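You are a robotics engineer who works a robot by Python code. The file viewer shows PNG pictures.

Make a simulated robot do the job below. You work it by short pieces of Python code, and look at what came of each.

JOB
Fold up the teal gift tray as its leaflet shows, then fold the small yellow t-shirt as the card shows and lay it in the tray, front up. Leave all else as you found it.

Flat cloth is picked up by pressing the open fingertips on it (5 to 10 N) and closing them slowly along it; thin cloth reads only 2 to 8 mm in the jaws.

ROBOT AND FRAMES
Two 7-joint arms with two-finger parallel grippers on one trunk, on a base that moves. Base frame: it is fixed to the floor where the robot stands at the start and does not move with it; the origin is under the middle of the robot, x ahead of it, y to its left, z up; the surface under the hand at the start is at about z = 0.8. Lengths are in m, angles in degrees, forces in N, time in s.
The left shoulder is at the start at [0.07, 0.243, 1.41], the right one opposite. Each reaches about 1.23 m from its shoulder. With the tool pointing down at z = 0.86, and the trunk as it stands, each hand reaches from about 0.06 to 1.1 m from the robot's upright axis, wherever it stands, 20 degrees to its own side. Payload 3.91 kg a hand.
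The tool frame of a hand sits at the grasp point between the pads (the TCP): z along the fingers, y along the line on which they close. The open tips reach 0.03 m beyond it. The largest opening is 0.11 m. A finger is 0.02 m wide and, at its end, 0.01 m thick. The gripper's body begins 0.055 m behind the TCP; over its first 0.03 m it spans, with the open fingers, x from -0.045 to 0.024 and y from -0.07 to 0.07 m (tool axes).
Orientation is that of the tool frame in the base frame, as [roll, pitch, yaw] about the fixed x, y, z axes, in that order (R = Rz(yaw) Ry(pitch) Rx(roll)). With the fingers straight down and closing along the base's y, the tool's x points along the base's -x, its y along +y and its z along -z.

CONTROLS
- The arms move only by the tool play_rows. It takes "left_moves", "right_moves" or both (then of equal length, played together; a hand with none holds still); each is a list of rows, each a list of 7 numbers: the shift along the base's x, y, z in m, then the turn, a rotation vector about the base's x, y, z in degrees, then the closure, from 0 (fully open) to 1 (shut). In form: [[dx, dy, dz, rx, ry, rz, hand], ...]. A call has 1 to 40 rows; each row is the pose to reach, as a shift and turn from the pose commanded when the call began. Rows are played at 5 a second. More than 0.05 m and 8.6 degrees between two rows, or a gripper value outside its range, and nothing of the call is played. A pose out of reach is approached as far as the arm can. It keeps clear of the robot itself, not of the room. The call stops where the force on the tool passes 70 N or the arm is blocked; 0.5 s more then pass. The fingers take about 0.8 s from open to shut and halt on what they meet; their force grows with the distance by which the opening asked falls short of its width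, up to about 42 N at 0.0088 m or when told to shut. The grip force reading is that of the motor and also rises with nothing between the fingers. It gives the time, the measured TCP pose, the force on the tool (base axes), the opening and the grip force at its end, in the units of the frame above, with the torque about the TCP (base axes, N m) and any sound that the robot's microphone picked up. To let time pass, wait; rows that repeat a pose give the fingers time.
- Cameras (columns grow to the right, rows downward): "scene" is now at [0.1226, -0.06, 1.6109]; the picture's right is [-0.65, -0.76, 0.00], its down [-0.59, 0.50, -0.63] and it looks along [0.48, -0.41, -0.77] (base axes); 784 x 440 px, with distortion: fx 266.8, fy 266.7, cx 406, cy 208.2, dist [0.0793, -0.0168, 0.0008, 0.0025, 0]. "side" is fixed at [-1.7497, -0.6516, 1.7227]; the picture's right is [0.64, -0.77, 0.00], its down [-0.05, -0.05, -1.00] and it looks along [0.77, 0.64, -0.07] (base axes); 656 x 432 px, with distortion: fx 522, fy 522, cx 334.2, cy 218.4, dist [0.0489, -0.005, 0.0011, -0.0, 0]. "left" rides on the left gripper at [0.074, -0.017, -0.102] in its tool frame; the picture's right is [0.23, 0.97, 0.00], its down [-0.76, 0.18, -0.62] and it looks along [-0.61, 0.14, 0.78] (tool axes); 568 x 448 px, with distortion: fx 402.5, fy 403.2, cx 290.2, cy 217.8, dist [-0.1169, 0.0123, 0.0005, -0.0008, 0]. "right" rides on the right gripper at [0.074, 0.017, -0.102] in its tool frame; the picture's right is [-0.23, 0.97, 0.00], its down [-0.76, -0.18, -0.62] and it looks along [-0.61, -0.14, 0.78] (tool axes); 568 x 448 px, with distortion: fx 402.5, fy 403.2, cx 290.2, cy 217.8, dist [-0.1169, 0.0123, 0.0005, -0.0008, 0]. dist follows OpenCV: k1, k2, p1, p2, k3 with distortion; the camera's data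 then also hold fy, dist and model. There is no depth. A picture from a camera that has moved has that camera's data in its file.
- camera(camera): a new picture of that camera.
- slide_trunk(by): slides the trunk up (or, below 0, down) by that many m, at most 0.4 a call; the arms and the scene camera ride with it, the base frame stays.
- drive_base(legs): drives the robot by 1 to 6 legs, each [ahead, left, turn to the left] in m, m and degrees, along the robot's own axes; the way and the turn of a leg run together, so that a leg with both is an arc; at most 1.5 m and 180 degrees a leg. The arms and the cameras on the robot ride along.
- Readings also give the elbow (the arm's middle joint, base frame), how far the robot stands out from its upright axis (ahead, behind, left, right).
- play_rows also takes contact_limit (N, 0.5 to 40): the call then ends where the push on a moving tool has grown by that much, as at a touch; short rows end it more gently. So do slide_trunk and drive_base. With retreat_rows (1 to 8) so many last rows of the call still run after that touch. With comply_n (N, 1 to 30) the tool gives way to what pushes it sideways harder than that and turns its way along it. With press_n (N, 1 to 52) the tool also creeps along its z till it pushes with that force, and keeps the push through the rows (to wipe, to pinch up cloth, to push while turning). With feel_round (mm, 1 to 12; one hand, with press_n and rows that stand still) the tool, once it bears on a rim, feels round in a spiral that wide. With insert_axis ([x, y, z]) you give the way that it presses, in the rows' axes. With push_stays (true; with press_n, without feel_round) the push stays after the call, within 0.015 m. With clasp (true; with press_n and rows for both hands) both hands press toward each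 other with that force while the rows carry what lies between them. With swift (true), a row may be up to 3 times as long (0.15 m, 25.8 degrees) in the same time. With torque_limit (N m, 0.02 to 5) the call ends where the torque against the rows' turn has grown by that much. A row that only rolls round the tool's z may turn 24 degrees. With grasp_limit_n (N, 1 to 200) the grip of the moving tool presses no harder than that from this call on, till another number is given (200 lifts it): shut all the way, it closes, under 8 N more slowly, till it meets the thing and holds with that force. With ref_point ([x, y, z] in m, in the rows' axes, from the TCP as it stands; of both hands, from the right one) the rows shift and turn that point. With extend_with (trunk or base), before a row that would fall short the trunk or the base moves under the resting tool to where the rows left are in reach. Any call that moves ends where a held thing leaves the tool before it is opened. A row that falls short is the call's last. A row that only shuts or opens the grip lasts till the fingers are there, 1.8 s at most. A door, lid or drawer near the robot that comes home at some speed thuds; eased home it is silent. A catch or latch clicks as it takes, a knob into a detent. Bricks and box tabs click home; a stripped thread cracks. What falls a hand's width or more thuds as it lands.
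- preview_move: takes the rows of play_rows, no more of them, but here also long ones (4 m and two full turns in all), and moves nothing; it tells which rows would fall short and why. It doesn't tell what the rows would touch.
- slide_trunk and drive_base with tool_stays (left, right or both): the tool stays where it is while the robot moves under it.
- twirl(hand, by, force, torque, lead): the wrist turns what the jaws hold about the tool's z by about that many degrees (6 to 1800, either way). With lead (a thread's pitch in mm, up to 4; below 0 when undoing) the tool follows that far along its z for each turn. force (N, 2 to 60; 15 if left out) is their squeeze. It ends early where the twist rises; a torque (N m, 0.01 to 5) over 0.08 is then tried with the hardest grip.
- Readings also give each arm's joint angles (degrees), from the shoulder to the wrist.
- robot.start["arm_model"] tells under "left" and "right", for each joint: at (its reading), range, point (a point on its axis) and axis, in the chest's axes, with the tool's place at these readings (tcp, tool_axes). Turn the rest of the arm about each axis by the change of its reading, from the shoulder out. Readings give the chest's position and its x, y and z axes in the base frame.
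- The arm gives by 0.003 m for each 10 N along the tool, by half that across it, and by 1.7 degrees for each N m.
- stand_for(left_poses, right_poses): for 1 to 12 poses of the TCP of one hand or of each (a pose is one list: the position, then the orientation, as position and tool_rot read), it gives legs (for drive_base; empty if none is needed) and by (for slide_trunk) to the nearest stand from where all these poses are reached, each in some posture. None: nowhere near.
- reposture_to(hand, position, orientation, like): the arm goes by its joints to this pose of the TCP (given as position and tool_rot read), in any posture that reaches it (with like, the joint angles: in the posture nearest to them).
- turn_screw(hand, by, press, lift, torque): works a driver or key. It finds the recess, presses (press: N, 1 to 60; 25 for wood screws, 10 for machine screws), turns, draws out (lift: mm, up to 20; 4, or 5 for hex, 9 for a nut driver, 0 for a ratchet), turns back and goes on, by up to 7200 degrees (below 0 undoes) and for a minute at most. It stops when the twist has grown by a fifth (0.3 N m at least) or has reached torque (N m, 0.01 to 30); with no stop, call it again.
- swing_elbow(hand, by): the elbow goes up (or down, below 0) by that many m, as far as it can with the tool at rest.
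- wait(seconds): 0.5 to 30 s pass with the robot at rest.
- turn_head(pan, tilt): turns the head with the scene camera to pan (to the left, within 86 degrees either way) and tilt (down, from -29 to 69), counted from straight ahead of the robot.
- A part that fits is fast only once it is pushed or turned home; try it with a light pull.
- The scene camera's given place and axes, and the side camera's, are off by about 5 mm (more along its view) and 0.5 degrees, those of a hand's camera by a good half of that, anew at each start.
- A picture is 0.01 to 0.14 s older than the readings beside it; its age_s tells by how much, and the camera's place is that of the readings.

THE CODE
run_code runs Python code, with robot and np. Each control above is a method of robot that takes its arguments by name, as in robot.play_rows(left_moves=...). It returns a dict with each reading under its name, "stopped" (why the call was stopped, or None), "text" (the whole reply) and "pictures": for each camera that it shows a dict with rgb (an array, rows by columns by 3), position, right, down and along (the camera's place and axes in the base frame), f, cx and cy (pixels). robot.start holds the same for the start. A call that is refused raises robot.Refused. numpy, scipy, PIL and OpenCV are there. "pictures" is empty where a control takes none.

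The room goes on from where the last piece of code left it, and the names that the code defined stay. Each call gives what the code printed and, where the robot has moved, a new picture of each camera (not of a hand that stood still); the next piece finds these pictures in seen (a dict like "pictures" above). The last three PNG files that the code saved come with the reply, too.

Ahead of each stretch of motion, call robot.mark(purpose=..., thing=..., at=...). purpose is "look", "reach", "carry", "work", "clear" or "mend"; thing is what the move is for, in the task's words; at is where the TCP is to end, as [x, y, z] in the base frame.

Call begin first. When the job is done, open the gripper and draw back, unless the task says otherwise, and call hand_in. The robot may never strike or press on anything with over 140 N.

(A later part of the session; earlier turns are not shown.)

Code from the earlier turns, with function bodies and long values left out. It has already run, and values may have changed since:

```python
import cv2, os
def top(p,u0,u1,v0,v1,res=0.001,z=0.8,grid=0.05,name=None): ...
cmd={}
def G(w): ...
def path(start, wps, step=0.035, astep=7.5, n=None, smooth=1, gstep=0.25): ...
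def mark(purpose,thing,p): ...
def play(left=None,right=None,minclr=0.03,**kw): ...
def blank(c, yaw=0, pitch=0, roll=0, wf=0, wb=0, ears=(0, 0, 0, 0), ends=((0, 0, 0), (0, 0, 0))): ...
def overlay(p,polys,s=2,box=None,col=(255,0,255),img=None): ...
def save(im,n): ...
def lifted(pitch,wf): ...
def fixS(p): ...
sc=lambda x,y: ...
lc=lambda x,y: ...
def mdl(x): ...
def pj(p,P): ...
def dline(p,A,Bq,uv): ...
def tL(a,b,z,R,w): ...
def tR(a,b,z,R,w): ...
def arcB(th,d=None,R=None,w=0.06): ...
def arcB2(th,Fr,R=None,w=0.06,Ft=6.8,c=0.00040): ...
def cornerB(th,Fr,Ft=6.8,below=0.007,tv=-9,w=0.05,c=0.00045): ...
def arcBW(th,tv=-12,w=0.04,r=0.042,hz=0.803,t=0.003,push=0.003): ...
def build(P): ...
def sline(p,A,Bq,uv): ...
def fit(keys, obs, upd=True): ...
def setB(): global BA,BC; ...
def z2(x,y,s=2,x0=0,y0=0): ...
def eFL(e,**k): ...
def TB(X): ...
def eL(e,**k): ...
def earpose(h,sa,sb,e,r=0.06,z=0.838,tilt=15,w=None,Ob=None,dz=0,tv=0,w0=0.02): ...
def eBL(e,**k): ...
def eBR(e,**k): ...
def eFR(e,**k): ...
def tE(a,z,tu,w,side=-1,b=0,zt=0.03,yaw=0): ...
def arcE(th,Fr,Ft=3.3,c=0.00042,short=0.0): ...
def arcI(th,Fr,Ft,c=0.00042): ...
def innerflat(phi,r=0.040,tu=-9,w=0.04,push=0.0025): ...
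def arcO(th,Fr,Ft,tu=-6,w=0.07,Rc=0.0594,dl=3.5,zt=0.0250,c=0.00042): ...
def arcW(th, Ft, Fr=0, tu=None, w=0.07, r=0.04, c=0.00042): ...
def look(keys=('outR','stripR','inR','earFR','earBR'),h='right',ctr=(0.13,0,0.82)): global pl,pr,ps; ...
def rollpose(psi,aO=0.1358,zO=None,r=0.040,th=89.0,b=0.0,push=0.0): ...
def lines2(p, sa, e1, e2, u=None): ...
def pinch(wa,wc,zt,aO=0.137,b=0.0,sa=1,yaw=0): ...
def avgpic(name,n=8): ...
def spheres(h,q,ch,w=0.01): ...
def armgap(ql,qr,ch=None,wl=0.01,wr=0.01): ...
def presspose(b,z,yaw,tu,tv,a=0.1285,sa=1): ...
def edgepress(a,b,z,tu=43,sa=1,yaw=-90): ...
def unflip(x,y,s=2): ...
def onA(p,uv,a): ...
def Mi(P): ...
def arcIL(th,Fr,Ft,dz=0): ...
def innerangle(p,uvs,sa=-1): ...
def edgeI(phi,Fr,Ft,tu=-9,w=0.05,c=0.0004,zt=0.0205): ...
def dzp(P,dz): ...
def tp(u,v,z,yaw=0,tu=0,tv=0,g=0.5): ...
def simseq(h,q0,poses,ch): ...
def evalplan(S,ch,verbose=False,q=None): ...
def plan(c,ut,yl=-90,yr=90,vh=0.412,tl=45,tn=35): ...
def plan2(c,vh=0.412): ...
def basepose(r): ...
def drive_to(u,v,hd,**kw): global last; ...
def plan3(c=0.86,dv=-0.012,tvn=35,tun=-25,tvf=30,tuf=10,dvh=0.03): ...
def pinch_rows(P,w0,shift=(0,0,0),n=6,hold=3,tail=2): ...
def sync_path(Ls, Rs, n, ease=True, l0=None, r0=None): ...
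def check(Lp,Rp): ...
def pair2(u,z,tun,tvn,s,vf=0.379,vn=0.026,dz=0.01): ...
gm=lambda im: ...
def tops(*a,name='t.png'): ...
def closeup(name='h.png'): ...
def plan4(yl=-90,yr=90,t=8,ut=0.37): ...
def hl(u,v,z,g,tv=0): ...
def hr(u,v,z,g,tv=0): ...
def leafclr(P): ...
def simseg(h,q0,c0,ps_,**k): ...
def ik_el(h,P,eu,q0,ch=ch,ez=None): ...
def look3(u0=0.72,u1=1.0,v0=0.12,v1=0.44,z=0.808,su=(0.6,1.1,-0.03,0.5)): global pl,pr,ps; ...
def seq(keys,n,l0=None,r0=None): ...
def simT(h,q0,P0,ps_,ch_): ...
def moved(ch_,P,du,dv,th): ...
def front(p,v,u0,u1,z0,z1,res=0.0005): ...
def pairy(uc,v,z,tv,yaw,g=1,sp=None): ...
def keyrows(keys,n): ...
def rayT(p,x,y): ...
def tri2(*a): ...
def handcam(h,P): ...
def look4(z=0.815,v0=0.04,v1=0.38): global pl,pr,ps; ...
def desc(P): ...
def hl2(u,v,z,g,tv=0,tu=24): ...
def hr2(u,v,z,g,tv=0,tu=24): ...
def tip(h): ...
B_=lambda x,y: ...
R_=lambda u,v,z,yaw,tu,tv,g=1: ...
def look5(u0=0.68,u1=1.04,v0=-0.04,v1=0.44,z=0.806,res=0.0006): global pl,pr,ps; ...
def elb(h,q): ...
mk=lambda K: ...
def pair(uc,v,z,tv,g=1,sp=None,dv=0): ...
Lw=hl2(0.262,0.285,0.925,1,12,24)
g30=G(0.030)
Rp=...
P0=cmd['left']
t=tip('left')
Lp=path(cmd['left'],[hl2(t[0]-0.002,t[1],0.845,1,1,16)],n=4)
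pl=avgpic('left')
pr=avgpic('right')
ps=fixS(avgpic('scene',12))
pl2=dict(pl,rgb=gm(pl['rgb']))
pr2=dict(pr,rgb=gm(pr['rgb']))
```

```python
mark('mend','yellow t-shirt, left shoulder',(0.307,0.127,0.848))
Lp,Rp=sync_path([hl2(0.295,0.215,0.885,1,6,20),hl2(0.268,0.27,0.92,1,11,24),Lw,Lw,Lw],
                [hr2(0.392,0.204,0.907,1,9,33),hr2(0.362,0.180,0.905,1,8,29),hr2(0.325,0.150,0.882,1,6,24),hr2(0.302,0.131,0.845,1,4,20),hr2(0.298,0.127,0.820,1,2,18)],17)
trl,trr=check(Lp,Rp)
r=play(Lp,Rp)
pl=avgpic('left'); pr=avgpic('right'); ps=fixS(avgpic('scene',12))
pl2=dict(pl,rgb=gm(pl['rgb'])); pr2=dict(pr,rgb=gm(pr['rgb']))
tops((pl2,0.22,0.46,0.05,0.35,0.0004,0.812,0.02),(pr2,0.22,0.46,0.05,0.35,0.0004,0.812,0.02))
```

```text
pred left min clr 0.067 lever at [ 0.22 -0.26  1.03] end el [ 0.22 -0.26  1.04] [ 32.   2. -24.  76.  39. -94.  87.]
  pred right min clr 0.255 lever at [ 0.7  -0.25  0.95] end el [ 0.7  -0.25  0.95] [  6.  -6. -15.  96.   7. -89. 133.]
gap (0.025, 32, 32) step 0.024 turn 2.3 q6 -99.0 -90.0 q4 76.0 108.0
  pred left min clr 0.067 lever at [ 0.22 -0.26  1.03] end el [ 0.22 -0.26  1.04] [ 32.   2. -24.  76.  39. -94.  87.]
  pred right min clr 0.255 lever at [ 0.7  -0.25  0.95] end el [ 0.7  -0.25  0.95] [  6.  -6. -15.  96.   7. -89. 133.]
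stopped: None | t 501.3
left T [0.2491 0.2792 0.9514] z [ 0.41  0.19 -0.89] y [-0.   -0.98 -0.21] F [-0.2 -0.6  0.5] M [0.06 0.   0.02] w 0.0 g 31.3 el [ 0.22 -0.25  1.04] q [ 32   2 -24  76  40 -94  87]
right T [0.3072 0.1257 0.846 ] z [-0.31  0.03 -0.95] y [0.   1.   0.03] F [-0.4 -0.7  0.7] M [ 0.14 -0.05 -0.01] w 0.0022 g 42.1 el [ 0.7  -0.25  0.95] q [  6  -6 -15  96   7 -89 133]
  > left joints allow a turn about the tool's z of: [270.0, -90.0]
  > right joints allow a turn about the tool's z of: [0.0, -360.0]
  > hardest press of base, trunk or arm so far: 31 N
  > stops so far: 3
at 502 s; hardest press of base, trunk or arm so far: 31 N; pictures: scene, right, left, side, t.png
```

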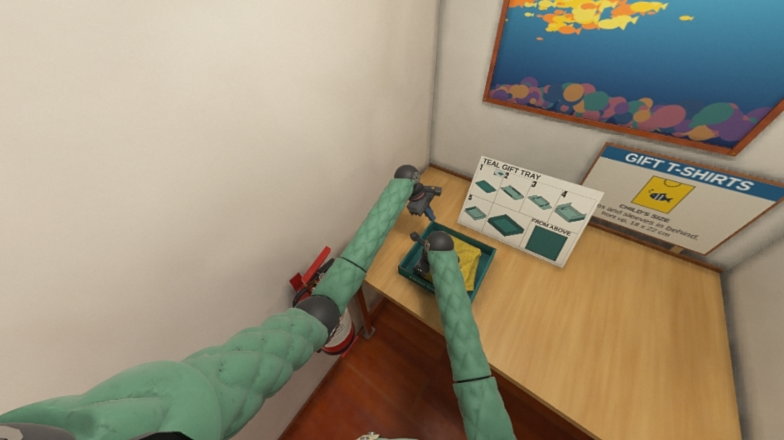

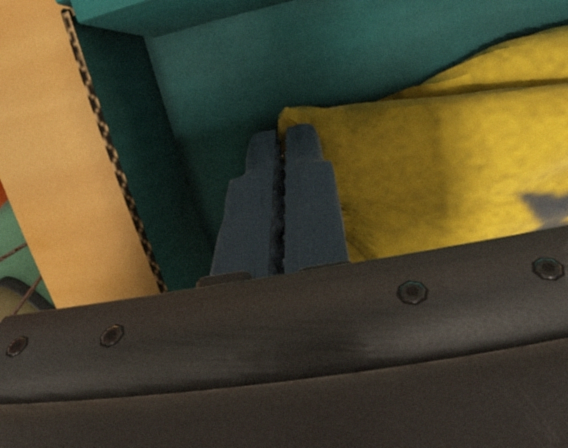

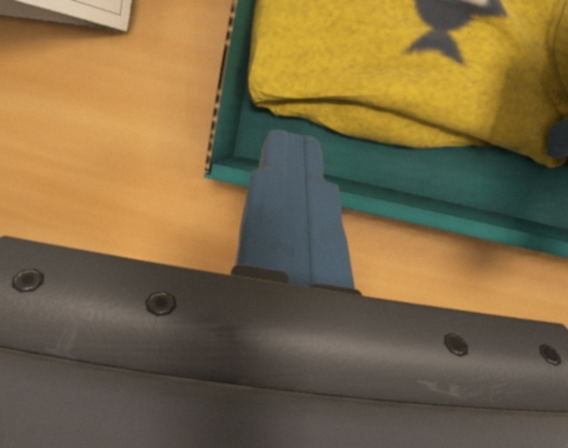

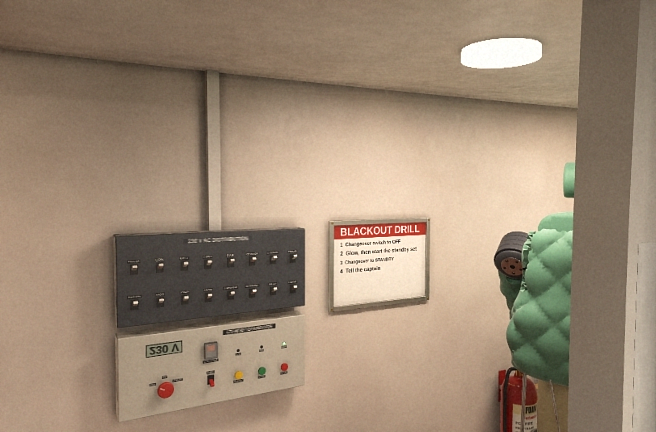

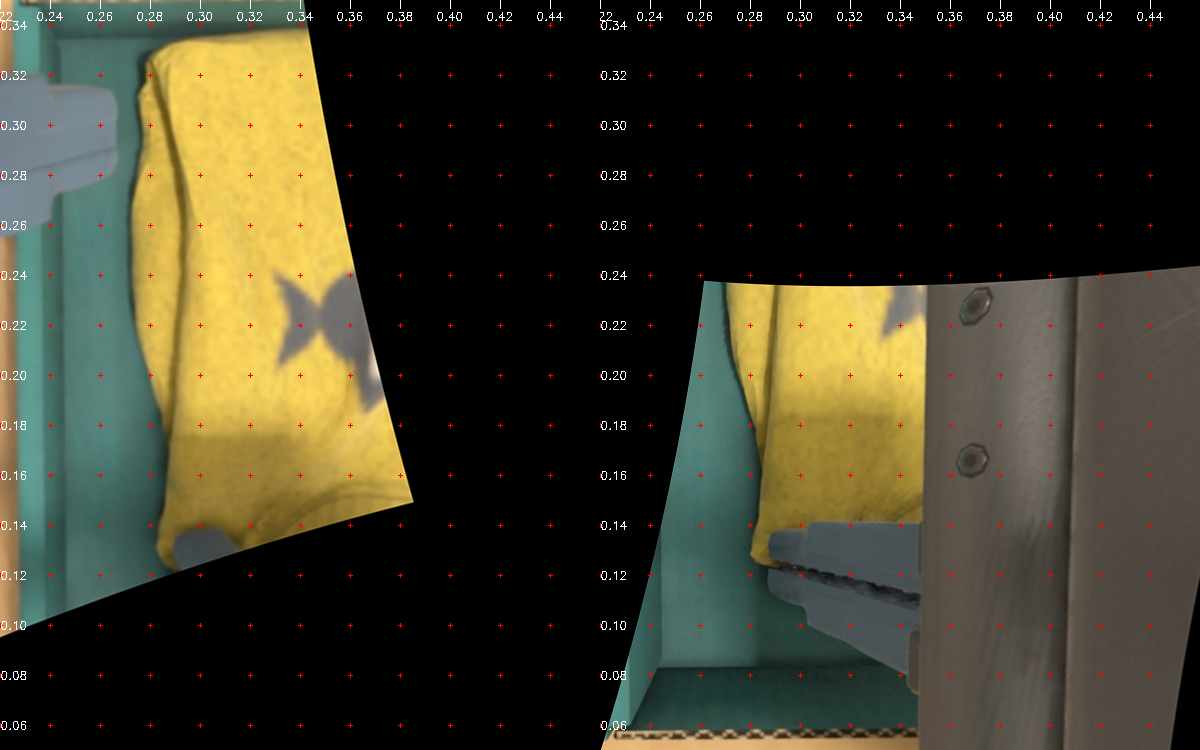

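```python
mark('clear','yellow t-shirt, left shoulder',(0.45,0.25,0.95))
g18=G(0.018)
R0=hr2(0.298,0.126,0.819,g18,1,18)
Rw=hr2(0.475,0.285,0.925,1,12,24)
Lp,Rp=sync_path([cmd['left']]*2,[hr2(0.298,0.118,0.822,g18,0,18),hr2(0.303,0.116,0.865,g18,2,19)],4,r0=R0)
Rp=[R0,R0]+Rp
r=play(None,Rp,quiet=True)
Lp,Rp=sync_path([hl2(0.275,0.255,0.915,G(0.01),10,23),hl2(0.30,0.21,0.905,G(0.02),8,22)],[hr2(0.38,0.17,0.90,G(0.01),7,22),hr2(0.462,0.235,0.915,1,10,24)],8)
trl,trr=check(Lp,Rp)
r=play(Lp,Rp)
look4(0.812)
```

```text
pred left min clr 0.065 lever at [ 0.22 -0.26  1.04] end el [ 0.23 -0.32  1.  ] [ 24.   4. -26.  87.  37. -98.  92.]
  pred right min clr 0.277 lever at [ 0.7  -0.26  0.95] end el [ 0.8  -0.21  0.95] [  5.   4.  -2. 109.  20. -92. 123.]
gap (0.045, 32, 32) step 0.038 turn 2.2 q6 -98.0 -94.0 q4 77.0 109.0
  pred left min clr 0.065 lever at [ 0.22 -0.26  1.04] end el [ 0.23 -0.32  1.  ] [ 24.   4. -26.  87.  37. -98.  92.]
  pred right min clr 0.277 lever at [ 0.7  -0.26  0.95] end el [ 0.8  -0.21  0.95] [  5.   4.  -2. 109.  20. -92. 123.]
stopped: None | t 506.1
left T [0.288  0.2059 0.9322] z [ 0.38  0.13 -0.92] y [-0.   -0.99 -0.14] F [-0.4 -0.6  0.3] M [ 0.07 -0.04  0.01] w 0.02 g 0.1 el [ 0.24 -0.31  1.  ] q [ 24   4 -26  87  37 -98  92]
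right T [0.4746 0.2308 0.9389] z [-0.4   0.16 -0.9 ] y [0.   0.99 0.17] F [-0.2 -0.9  0. ] M [ 0.14 -0.02 -0.05] w 0.0 g 32.7 el [ 0.8  -0.21  0.95] q [  5   5  -3 109  20 -92 124]
  > left joints allow a turn about the tool's z of: [280.0, -70.0]
  > right joints allow a turn about the tool's z of: [40.0, -360.0]
  > hardest press of base, trunk or arm so far: 31 N
  > stops so far: 3
at 506 s; hardest press of base, trunk or arm so far: 31 N; pictures: scene, right, left, side, s.png, t.png
```

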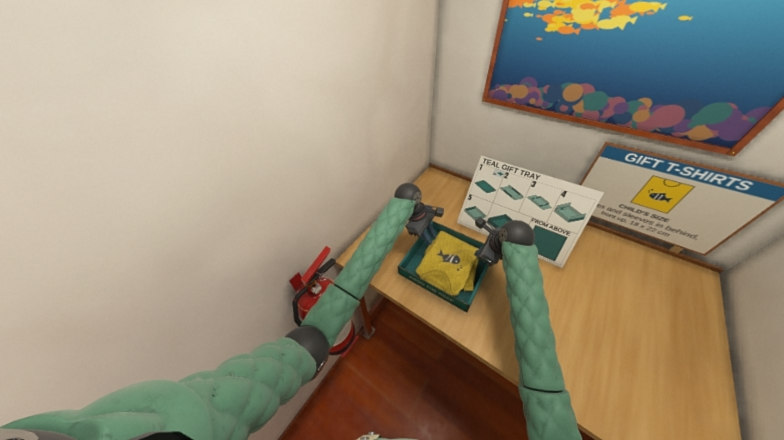

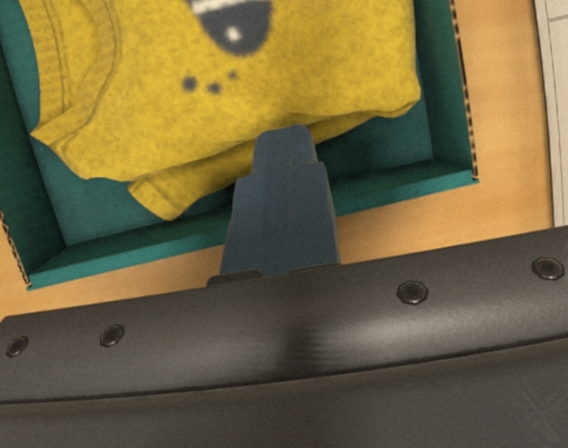

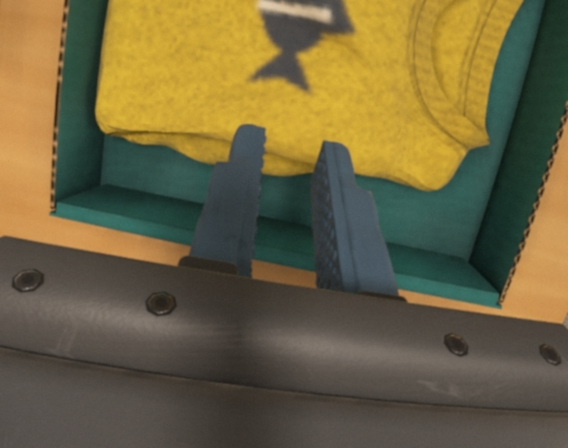

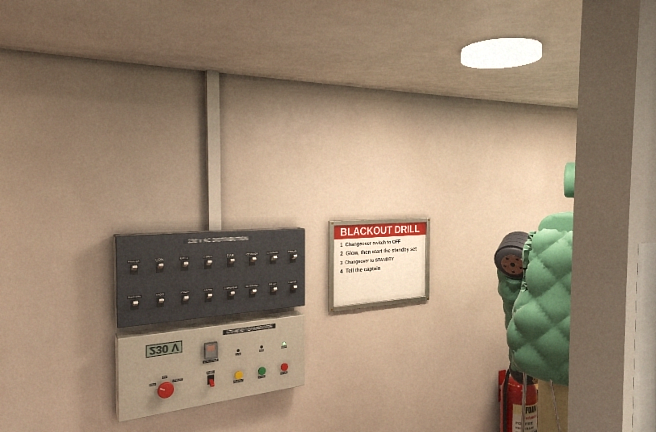

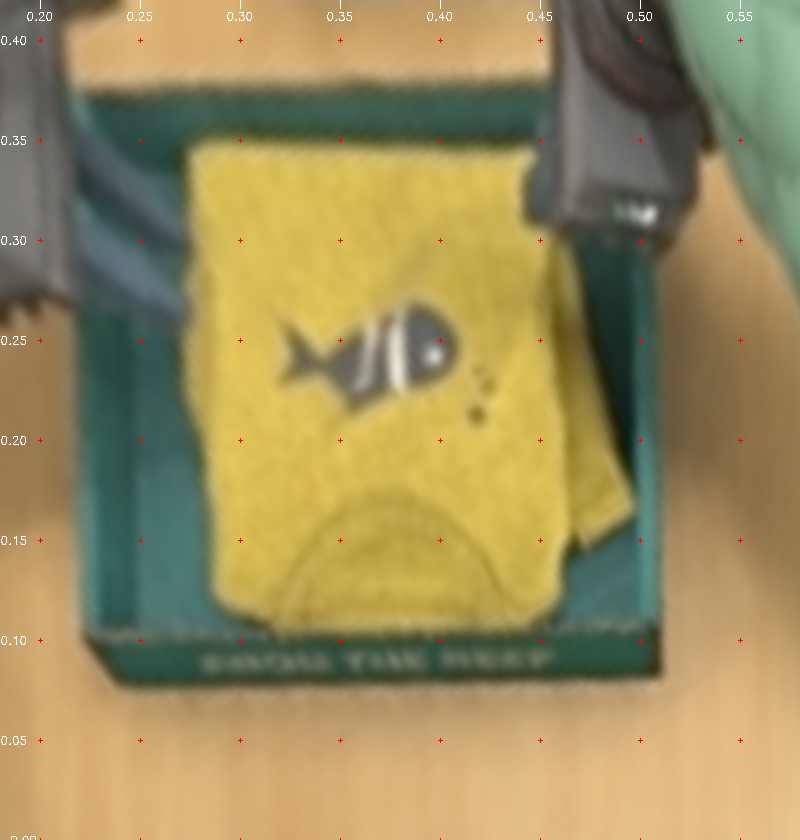

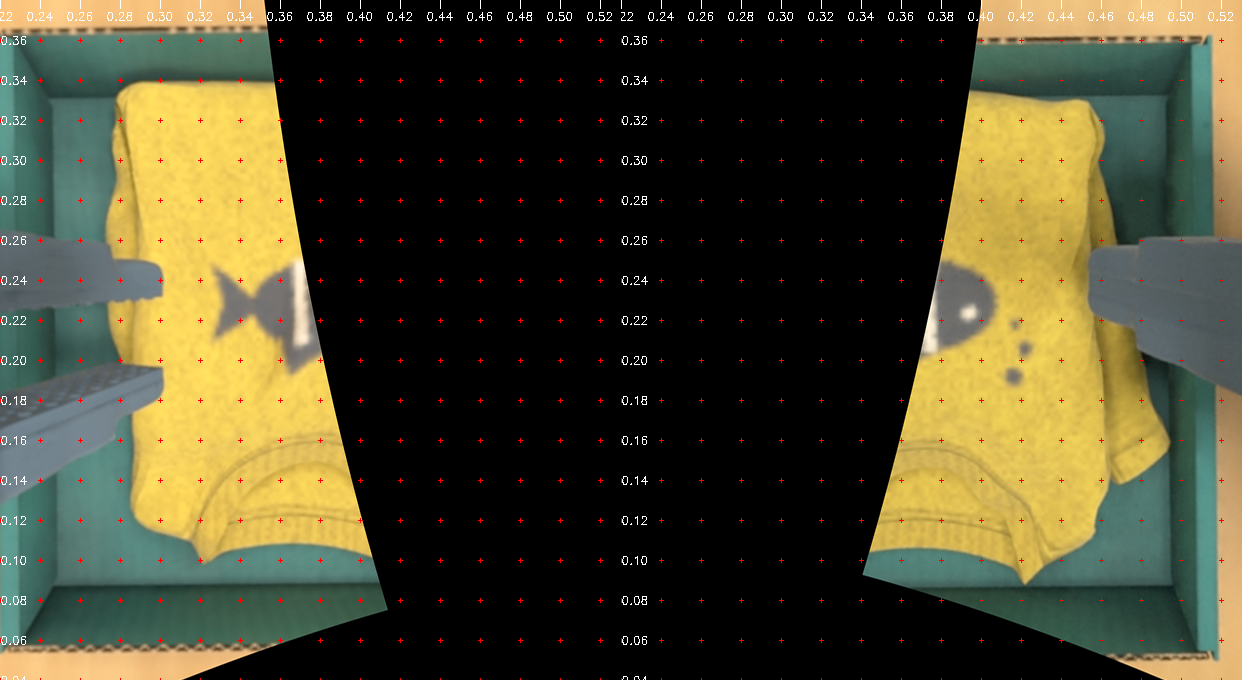

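```python
mark('mend','yellow t-shirt, right shoulder',(0.438,0.128,0.90))
Rw=hr2(0.487,0.285,0.925,1,12,24)
Lp,Rp=sync_path([hl2(0.372,0.16,0.895,G(0.026),5,20),hl2(0.446,0.130,0.872,g30,2,18)],[hr2(0.481,0.272,0.922,1,11,24),Rw],8)
trl,trr=check(Lp,Rp)
r=play(Lp,Rp)
pr=avgpic('right'); pl=avgpic('left')
pl2=dict(pl,rgb=gm(pl['rgb'])); pr2=dict(pr,rgb=gm(pr['rgb']))
tops((pl2,0.34,0.54,0.05,0.35,0.0004,0.808,0.02),(pr2,0.34,0.54,0.05,0.35,0.0004,0.81,0.02))
```

```text
pred left min clr 0.084 lever at [ 0.24 -0.32  1.  ] end el [ 0.3  -0.37  0.97] [  16.    1.  -36.   96.   28. -102.  103.]
  pred right min clr 0.276 wallR at [ 0.81 -0.17  0.96] end el [ 0.81 -0.17  0.96] [  8.   7.  -0. 106.  22. -91. 121.]
gap (0.043, 32, 19) step 0.032 turn 1.4 q6 -102.0 -92.0 q4 88.0 109.0
  pred left min clr 0.084 lever at [ 0.24 -0.32  1.  ] end el [ 0.3  -0.37  0.97] [  16.    1.  -36.   96.   28. -102.  103.]
  pred right min clr 0.276 wallR at [ 0.81 -0.17  0.96] end el [ 0.81 -0.17  0.96] [  8.   7.  -0. 106.  22. -91. 121.]
stopped: None | t 508.2
left T [0.4364 0.1281 0.9005] z [ 0.31  0.04 -0.95] y [ 0.   -1.   -0.04] F [-0.1 -0.7  0.3] M [ 0.06 -0.01  0.02] w 0.029 g 0.1 el [ 0.31 -0.37  0.97] q [  16    1  -35   96   28 -102  103]
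right T [0.4996 0.2799 0.9487] z [-0.41  0.19 -0.89] y [0.   0.98 0.2 ] F [-0.1 -0.8  0.1] M [ 0.12 -0.02 -0.03] w 0.0 g 32.4 el [ 0.81 -0.17  0.96] q [  8   7   0 106  22 -91 121]
  > left joints allow a turn about the tool's z of: [310.0, -30.0]
  > right joints allow a turn about the tool's z of: [50.0, -350.0]
  > hardest press of base, trunk or arm so far: 31 N
  > stops so far: 3
at 508 s; hardest press of base, trunk or arm so far: 31 N; pictures: scene, right, left, side, t.png
```

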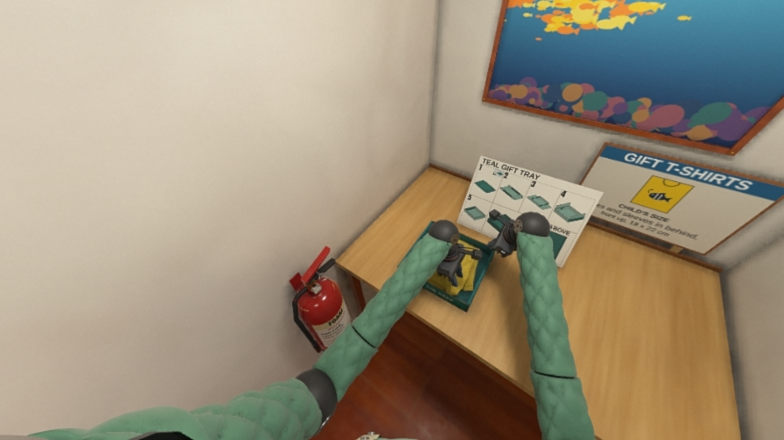

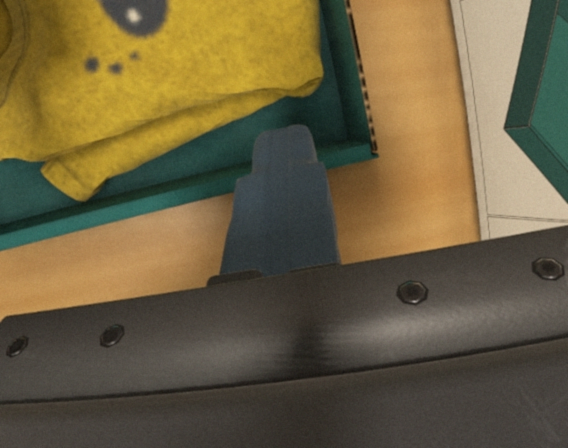

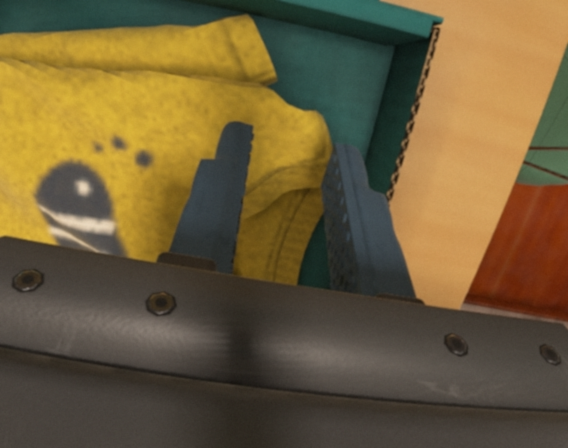

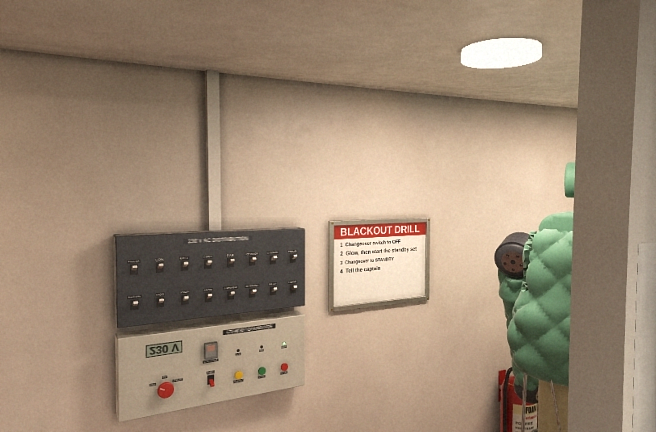

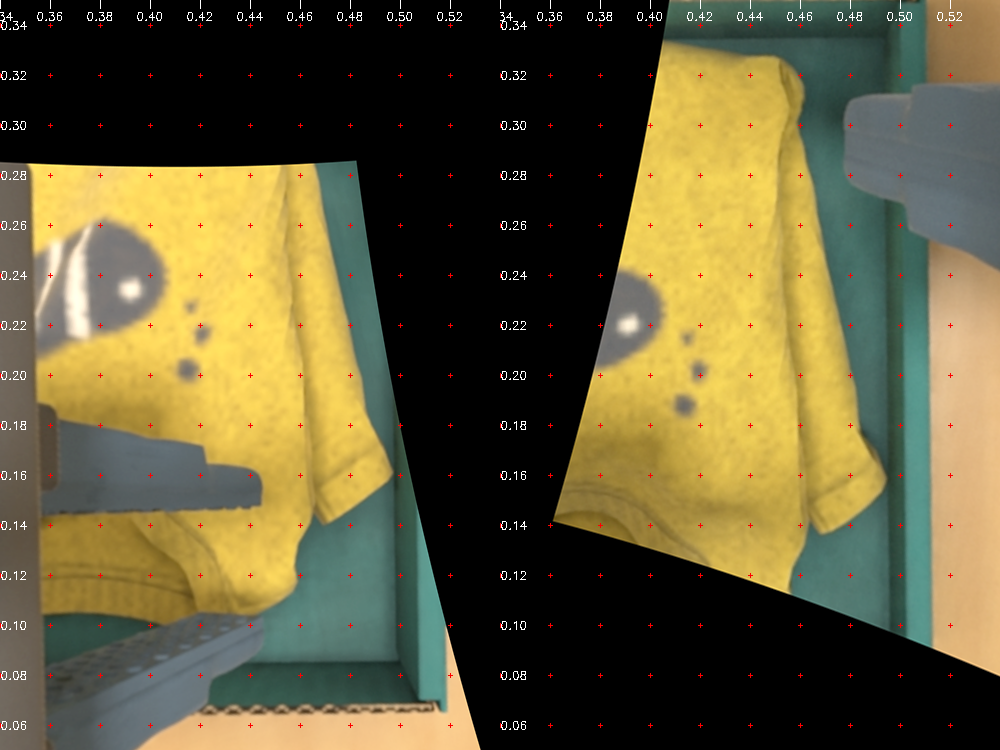

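```python
g23=G(0.023)
mark('mend','yellow t-shirt, right shoulder',(0.44,0.118,0.837))
PL=hl2(0.448,0.1165,0.813,g23,0,16)
Lp=path(cmd['left'],[hl2(0.447,0.119,0.858,g23,0,16),PL],n=6)
r=play(Lp,None)
pl=avgpic('left'); save(cv2.resize(gm(pl['rgb'])[0:290,120:450],None,fx=2.6,fy=2.6,interpolation=cv2.INTER_CUBIC),'a.png')
```

```text
pred left min clr 0.167 ext at [ 0.3  -0.38  0.97] end el [ 0.3  -0.38  0.97] [ 15.   2. -38.  91.  27. -98. 103.]
stopped: None | t 509.9
left T [0.4391 0.1159 0.8419] z [ 0.28 -0.   -0.96] y [ 0. -1.  0.] F [-0.1 -0.4  0.5] M [ 0.05 -0.02  0.01] w 0.023 g 0.1 el [ 0.31 -0.38  0.96] q [ 14   2 -37  91  26 -98 103]
right T [0.4996 0.2797 0.9488] z [-0.41  0.19 -0.89] y [0.   0.98 0.2 ] F [ 0.  -0.9  0.2] M [ 0.12 -0.01 -0.03] w 0.0 g 32.1 el [ 0.81 -0.17  0.96] q [  8   7   0 106  22 -91 121]
  > left joints allow a turn about the tool's z of: [310.0, -40.0]
  > hardest press of base, trunk or arm so far: 31 N
  > stops so far: 3
at 510 s; hardest press of base, trunk or arm so far: 31 N; pictures: scene, left, side, a.png
```

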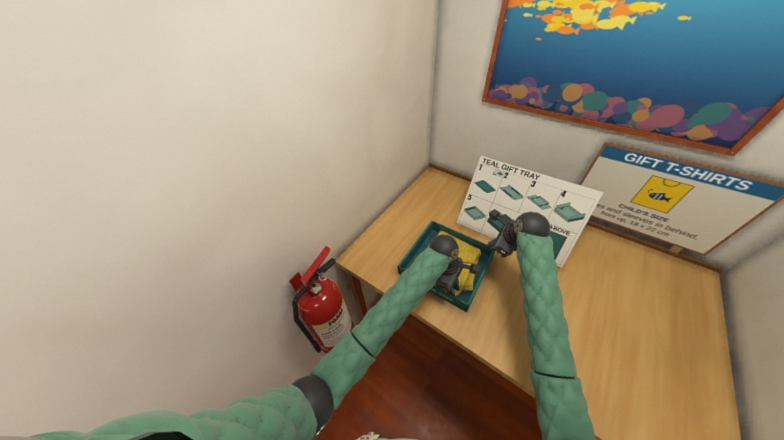

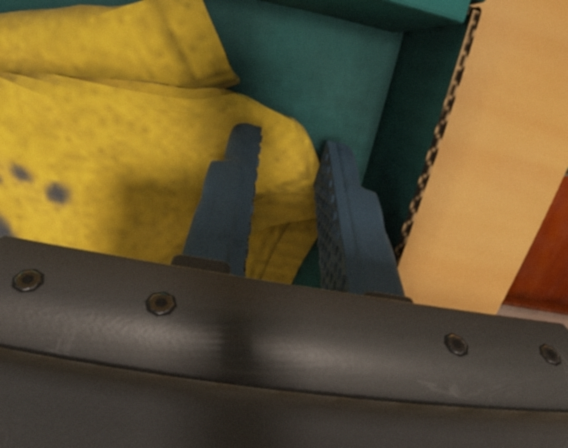

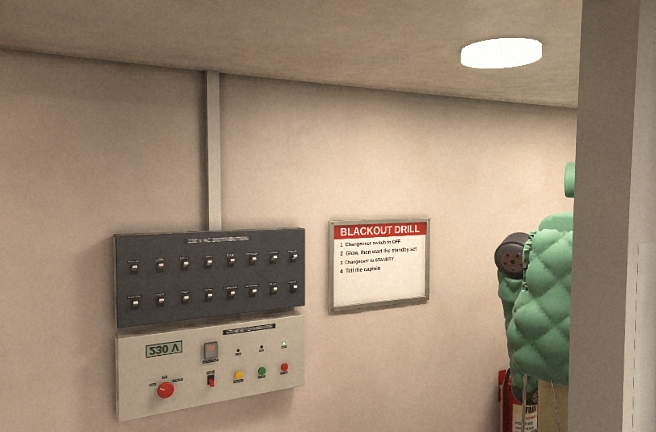

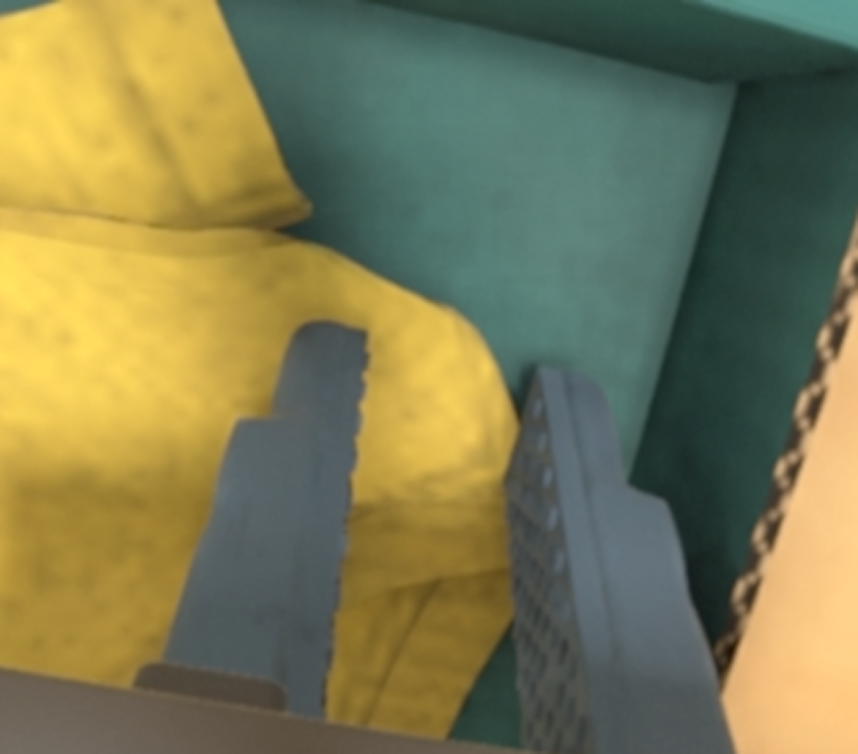

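```python
PL=hl2(0.448,0.117,0.813,g23,1.5,16)
Lp=pinch_rows(PL,0.023,(0,0.003,0),n=4,hold=4,tail=3)
r=play(Lp,None,press_n=7)
print(tip('left'))
pl=avgpic('left'); save(cv2.resize(gm(pl['rgb'])[0:290,120:450],None,fx=2.6,fy=2.6,interpolation=cv2.INTER_CUBIC),'a.png')
```

```text
pred left min clr 0.169 ext at [ 0.3  -0.38  0.96] end el [ 0.3  -0.38  0.96] [ 14.   2. -37.  91.  26. -97. 102.]
stopped: None | t 513.2
left T [0.4411 0.1195 0.8366] z [ 0.28  0.02 -0.96] y [ 0.   -1.   -0.02] F [-0.8 -2.1  6.8] M [ 0.03 -0.07  0.01] w 0.0016 g 42.3 el [ 0.31 -0.38  0.96] q [ 14   2 -37  91  26 -96 102]
right T [0.4996 0.2798 0.9487] z [-0.41  0.19 -0.89] y [0.   0.98 0.2 ] F [-0.2 -0.7  0.3] M [ 0.1  -0.04 -0.03] w 0.0 g 31.9 el [ 0.81 -0.17  0.96] q [  8   7   0 106  22 -91 121]
  > left joints allow a turn about the tool's z of: [310.0, -40.0]
  > hardest press of base, trunk or arm so far: 31 N
  > stops so far: 3
[0.4495 0.1201 0.8078]
at 513 s; hardest press of base, trunk or arm so far: 31 N; pictures: scene, left, side, a.png
```

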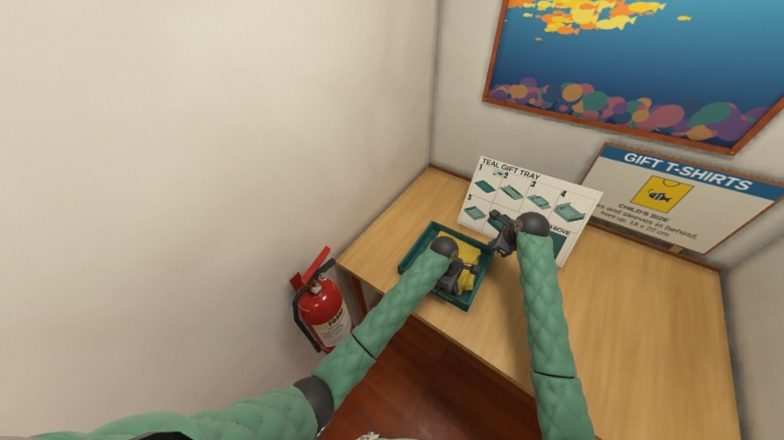

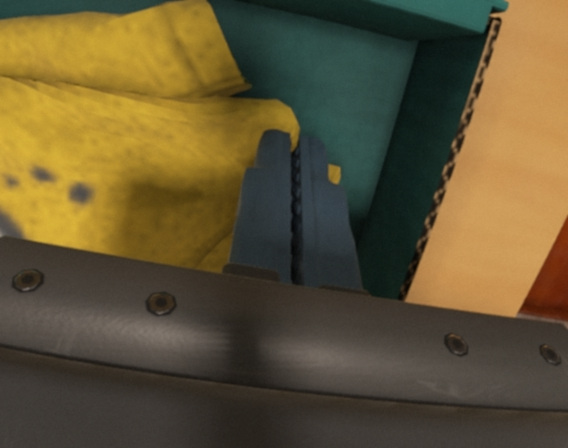

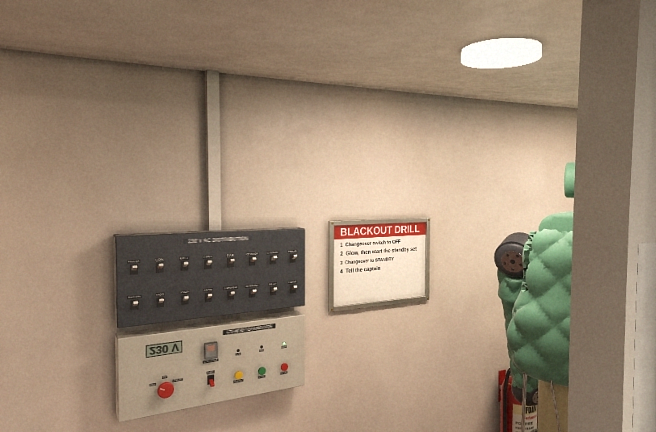

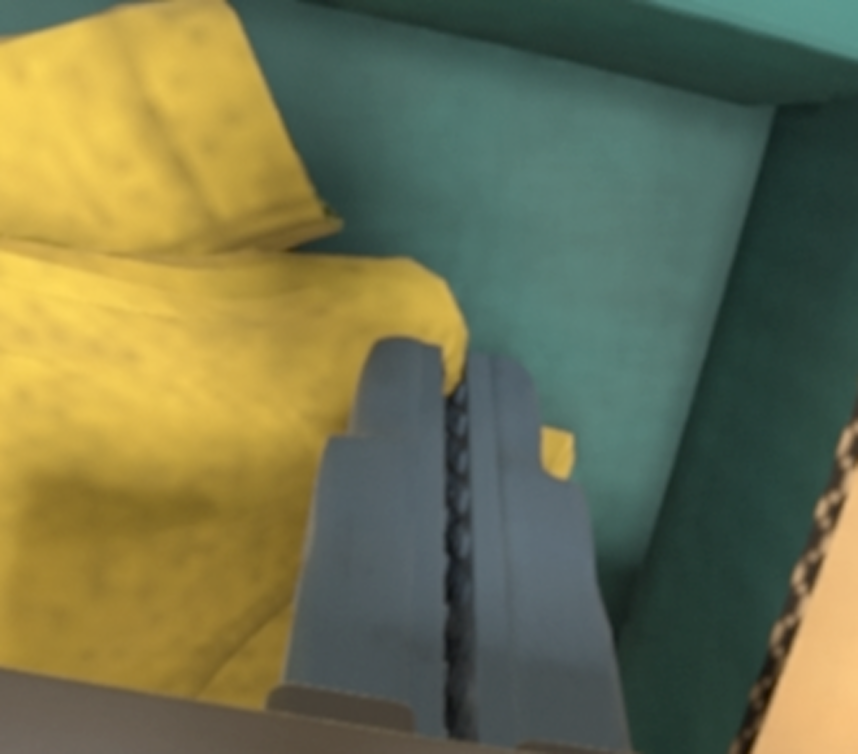

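```python
mark('mend','yellow t-shirt, right shoulder',(0.34,0.195,0.927))
Lp,Rp=sync_path([hl2(0.446,0.124,0.835,1,3,17),hl2(0.420,0.147,0.882,1,6,22),hl2(0.385,0.176,0.905,1,8,27),hl2(0.357,0.198,0.905,1,10,31)],[cmd['right']]*4,12)
trl,trr=check(Lp,Rp)
r=play(Lp,None)
pr=avgpic('right'); pl=avgpic('left'); ps=fixS(avgpic('scene',12))
pl2=dict(pl,rgb=gm(pl['rgb'])); pr2=dict(pr,rgb=gm(pr['rgb']))
tops((pl2,0.28,0.52,0.05,0.35,0.0004,0.81,0.02),(pr2,0.28,0.52,0.05,0.35,0.0004,0.81,0.02))
top(dict(ps,rgb=gm(ps['rgb'])),0.18,0.58,0.0,0.42,0.0005,0.81,0.05,'s.png');
```

```text
pred left min clr 0.105 lever at [ 0.27 -0.33  0.99] end el [ 0.27 -0.33  0.99] [ 21.   2. -25.  88.  42. -96.  92.]
  pred right min clr 0.278 wallR at [ 0.81 -0.18  0.96] end el [ 0.81 -0.18  0.96] [  8.   7.   0. 106.  22. -91. 121.]
gap (0.042, 32, 19) step 0.023 turn 2.3 q6 -99.0 -91.0 q4 88.0 106.0
  pred left min clr 0.105 lever at [ 0.27 -0.33  0.99] end el [ 0.27 -0.33  0.99] [ 21.   2. -25.  88.  42. -96.  92.]
stopped: None | t 516.0
left T [0.3417 0.1929 0.9276] z [ 0.51  0.15 -0.85] y [ 0.   -0.98 -0.18] F [-0.4 -0.6  0.5] M [-0.   -0.02  0.02] w 0.0016 g 42.1 el [ 0.27 -0.33  0.99] q [ 21   2 -25  89  42 -96  92]
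right T [0.4996 0.2799 0.9486] z [-0.41  0.19 -0.89] y [0.   0.98 0.2 ] F [-0.  -1.   0.1] M [ 0.13 -0.01 -0.03] w 0.0 g 32.4 el [ 0.81 -0.17  0.96] q [  8   7   0 106  22 -91 121]
  > left joints allow a turn about the tool's z of: [280.0, -50.0]
  > hardest press of base, trunk or arm so far: 31 N
  > stops so far: 3
at 516 s; hardest press of base, trunk or arm so far: 31 N; pictures: scene, left, side, t.png, s.png
```

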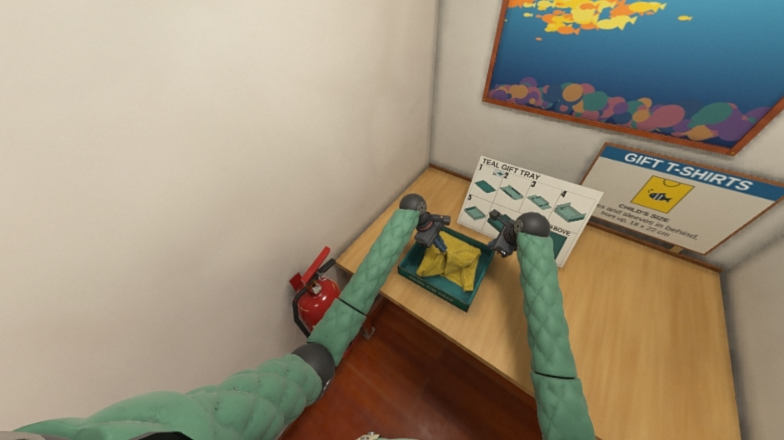

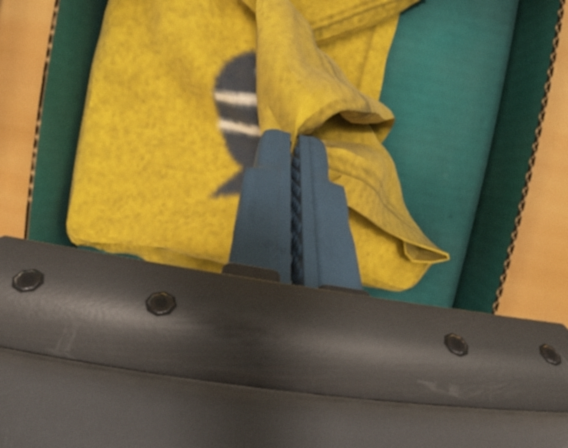

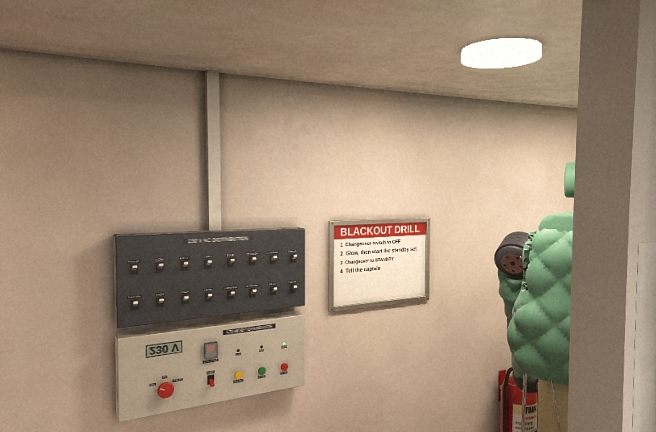

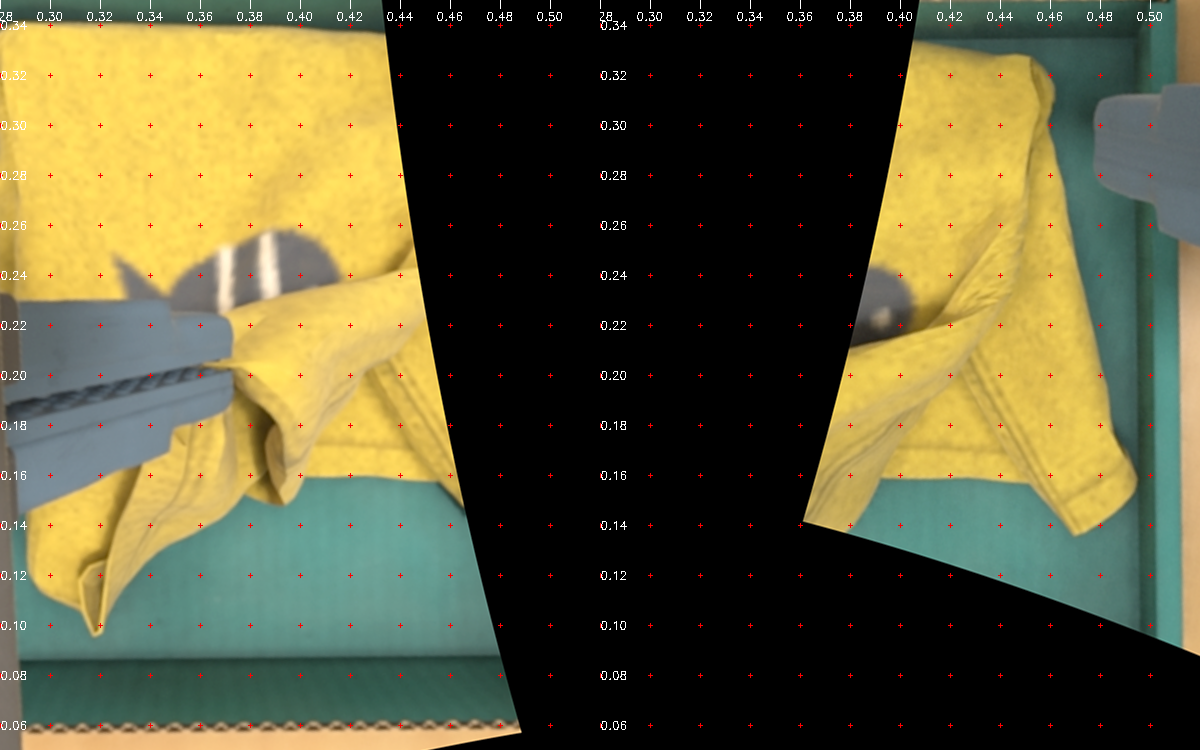

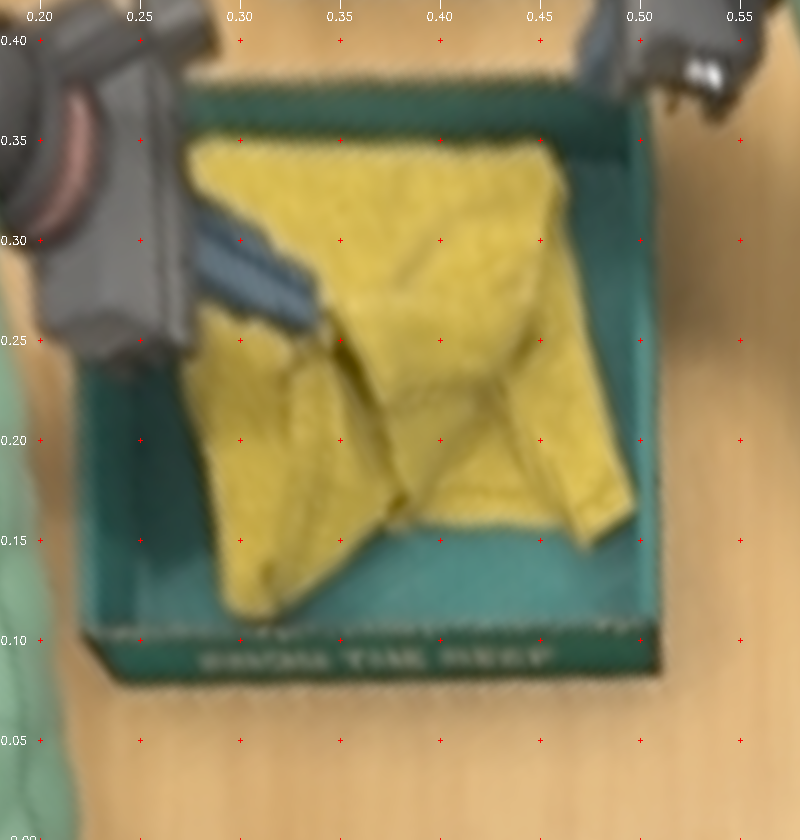

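```python
mark('mend','yellow t-shirt, right hem flap',(0.44,0.145,0.838))
Lp,Rp=sync_path([cmd['left']]*3,[hr2(0.472,0.18,0.875,1,5,18),hr2(0.466,0.148,0.835,1,1,15),hr2(0.466,0.146,0.812,1,0,15)],11)
trl,trr=check(Lp,Rp)
r=play(None,Rp,quiet=True)
pr=avgpic('right'); pa=dict(pr,rgb=gm(pr['rgb']))
P0=cmd['right']
Rp=[P0]*4+[(P0[0]+np.array([-0.006*i,0.0,0]),P0[1],1) for i in range(1,6)]
r=play(None,Rp,press_n=3)
print(tip('right'))
pr=avgpic('right'); pr2=dict(pr,rgb=gm(pr['rgb'])); ps=fixS(avgpic('scene',12))
tops((pa,0.34,0.52,0.08,0.30,0.0003,0.808,0.02),(pr2,0.34,0.52,0.08,0.30,0.0003,0.808,0.02))
top(dict(ps,rgb=gm(ps['rgb'])),0.18,0.58,0.0,0.42,0.0005,0.81,0.05,'s.png');
```

```text
pred left min clr 0.105 lever at [ 0.27 -0.33  0.99] end el [ 0.27 -0.33  0.99] [ 21.   2. -25.  89.  42. -96.  92.]
  pred right min clr 0.277 wallR at [ 0.81 -0.23  0.95] end el [ 0.81 -0.27  0.94] [ -1.   2.  -7. 105.  15. -95. 127.]
gap (0.037, 32, 32) step 0.025 turn 2.3 q6 -96.0 -97.0 q4 89.0 110.0
  pred right min clr 0.280 wallR at [ 0.81 -0.27  0.94] end el [ 0.78 -0.26  0.94] [  1.   1.  -8. 103.  13. -95. 128.]
stopped: None | t 521.6
left T [0.3412 0.1931 0.9283] z [ 0.51  0.15 -0.85] y [ 0.   -0.98 -0.18] F [-0.1 -0.8  0.2] M [ 0.05 -0.01  0.05] w 0.0016 g 41.2 el [ 0.27 -0.33  0.99] q [ 21   2 -25  88  42 -96  92]
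right T [0.444  0.1457 0.839 ] z [-0.25  0.   -0.97] y [0. 1. 0.] F [-0.2 -1.1  0.4] M [ 0.13 -0.05 -0.02] w 0.0 g 32.1 el [ 0.79 -0.26  0.94] q [  1   1  -8 103  12 -95 128]
  > right joints allow a turn about the tool's z of: [30.0, -360.0]
  > hardest press of base, trunk or arm so far: 31 N
  > stops so far: 3
[0.4364 0.1457 0.81  ]
at 522 s; hardest press of base, trunk or arm so far: 31 N; pictures: scene, right, side, t.png, s.png
```

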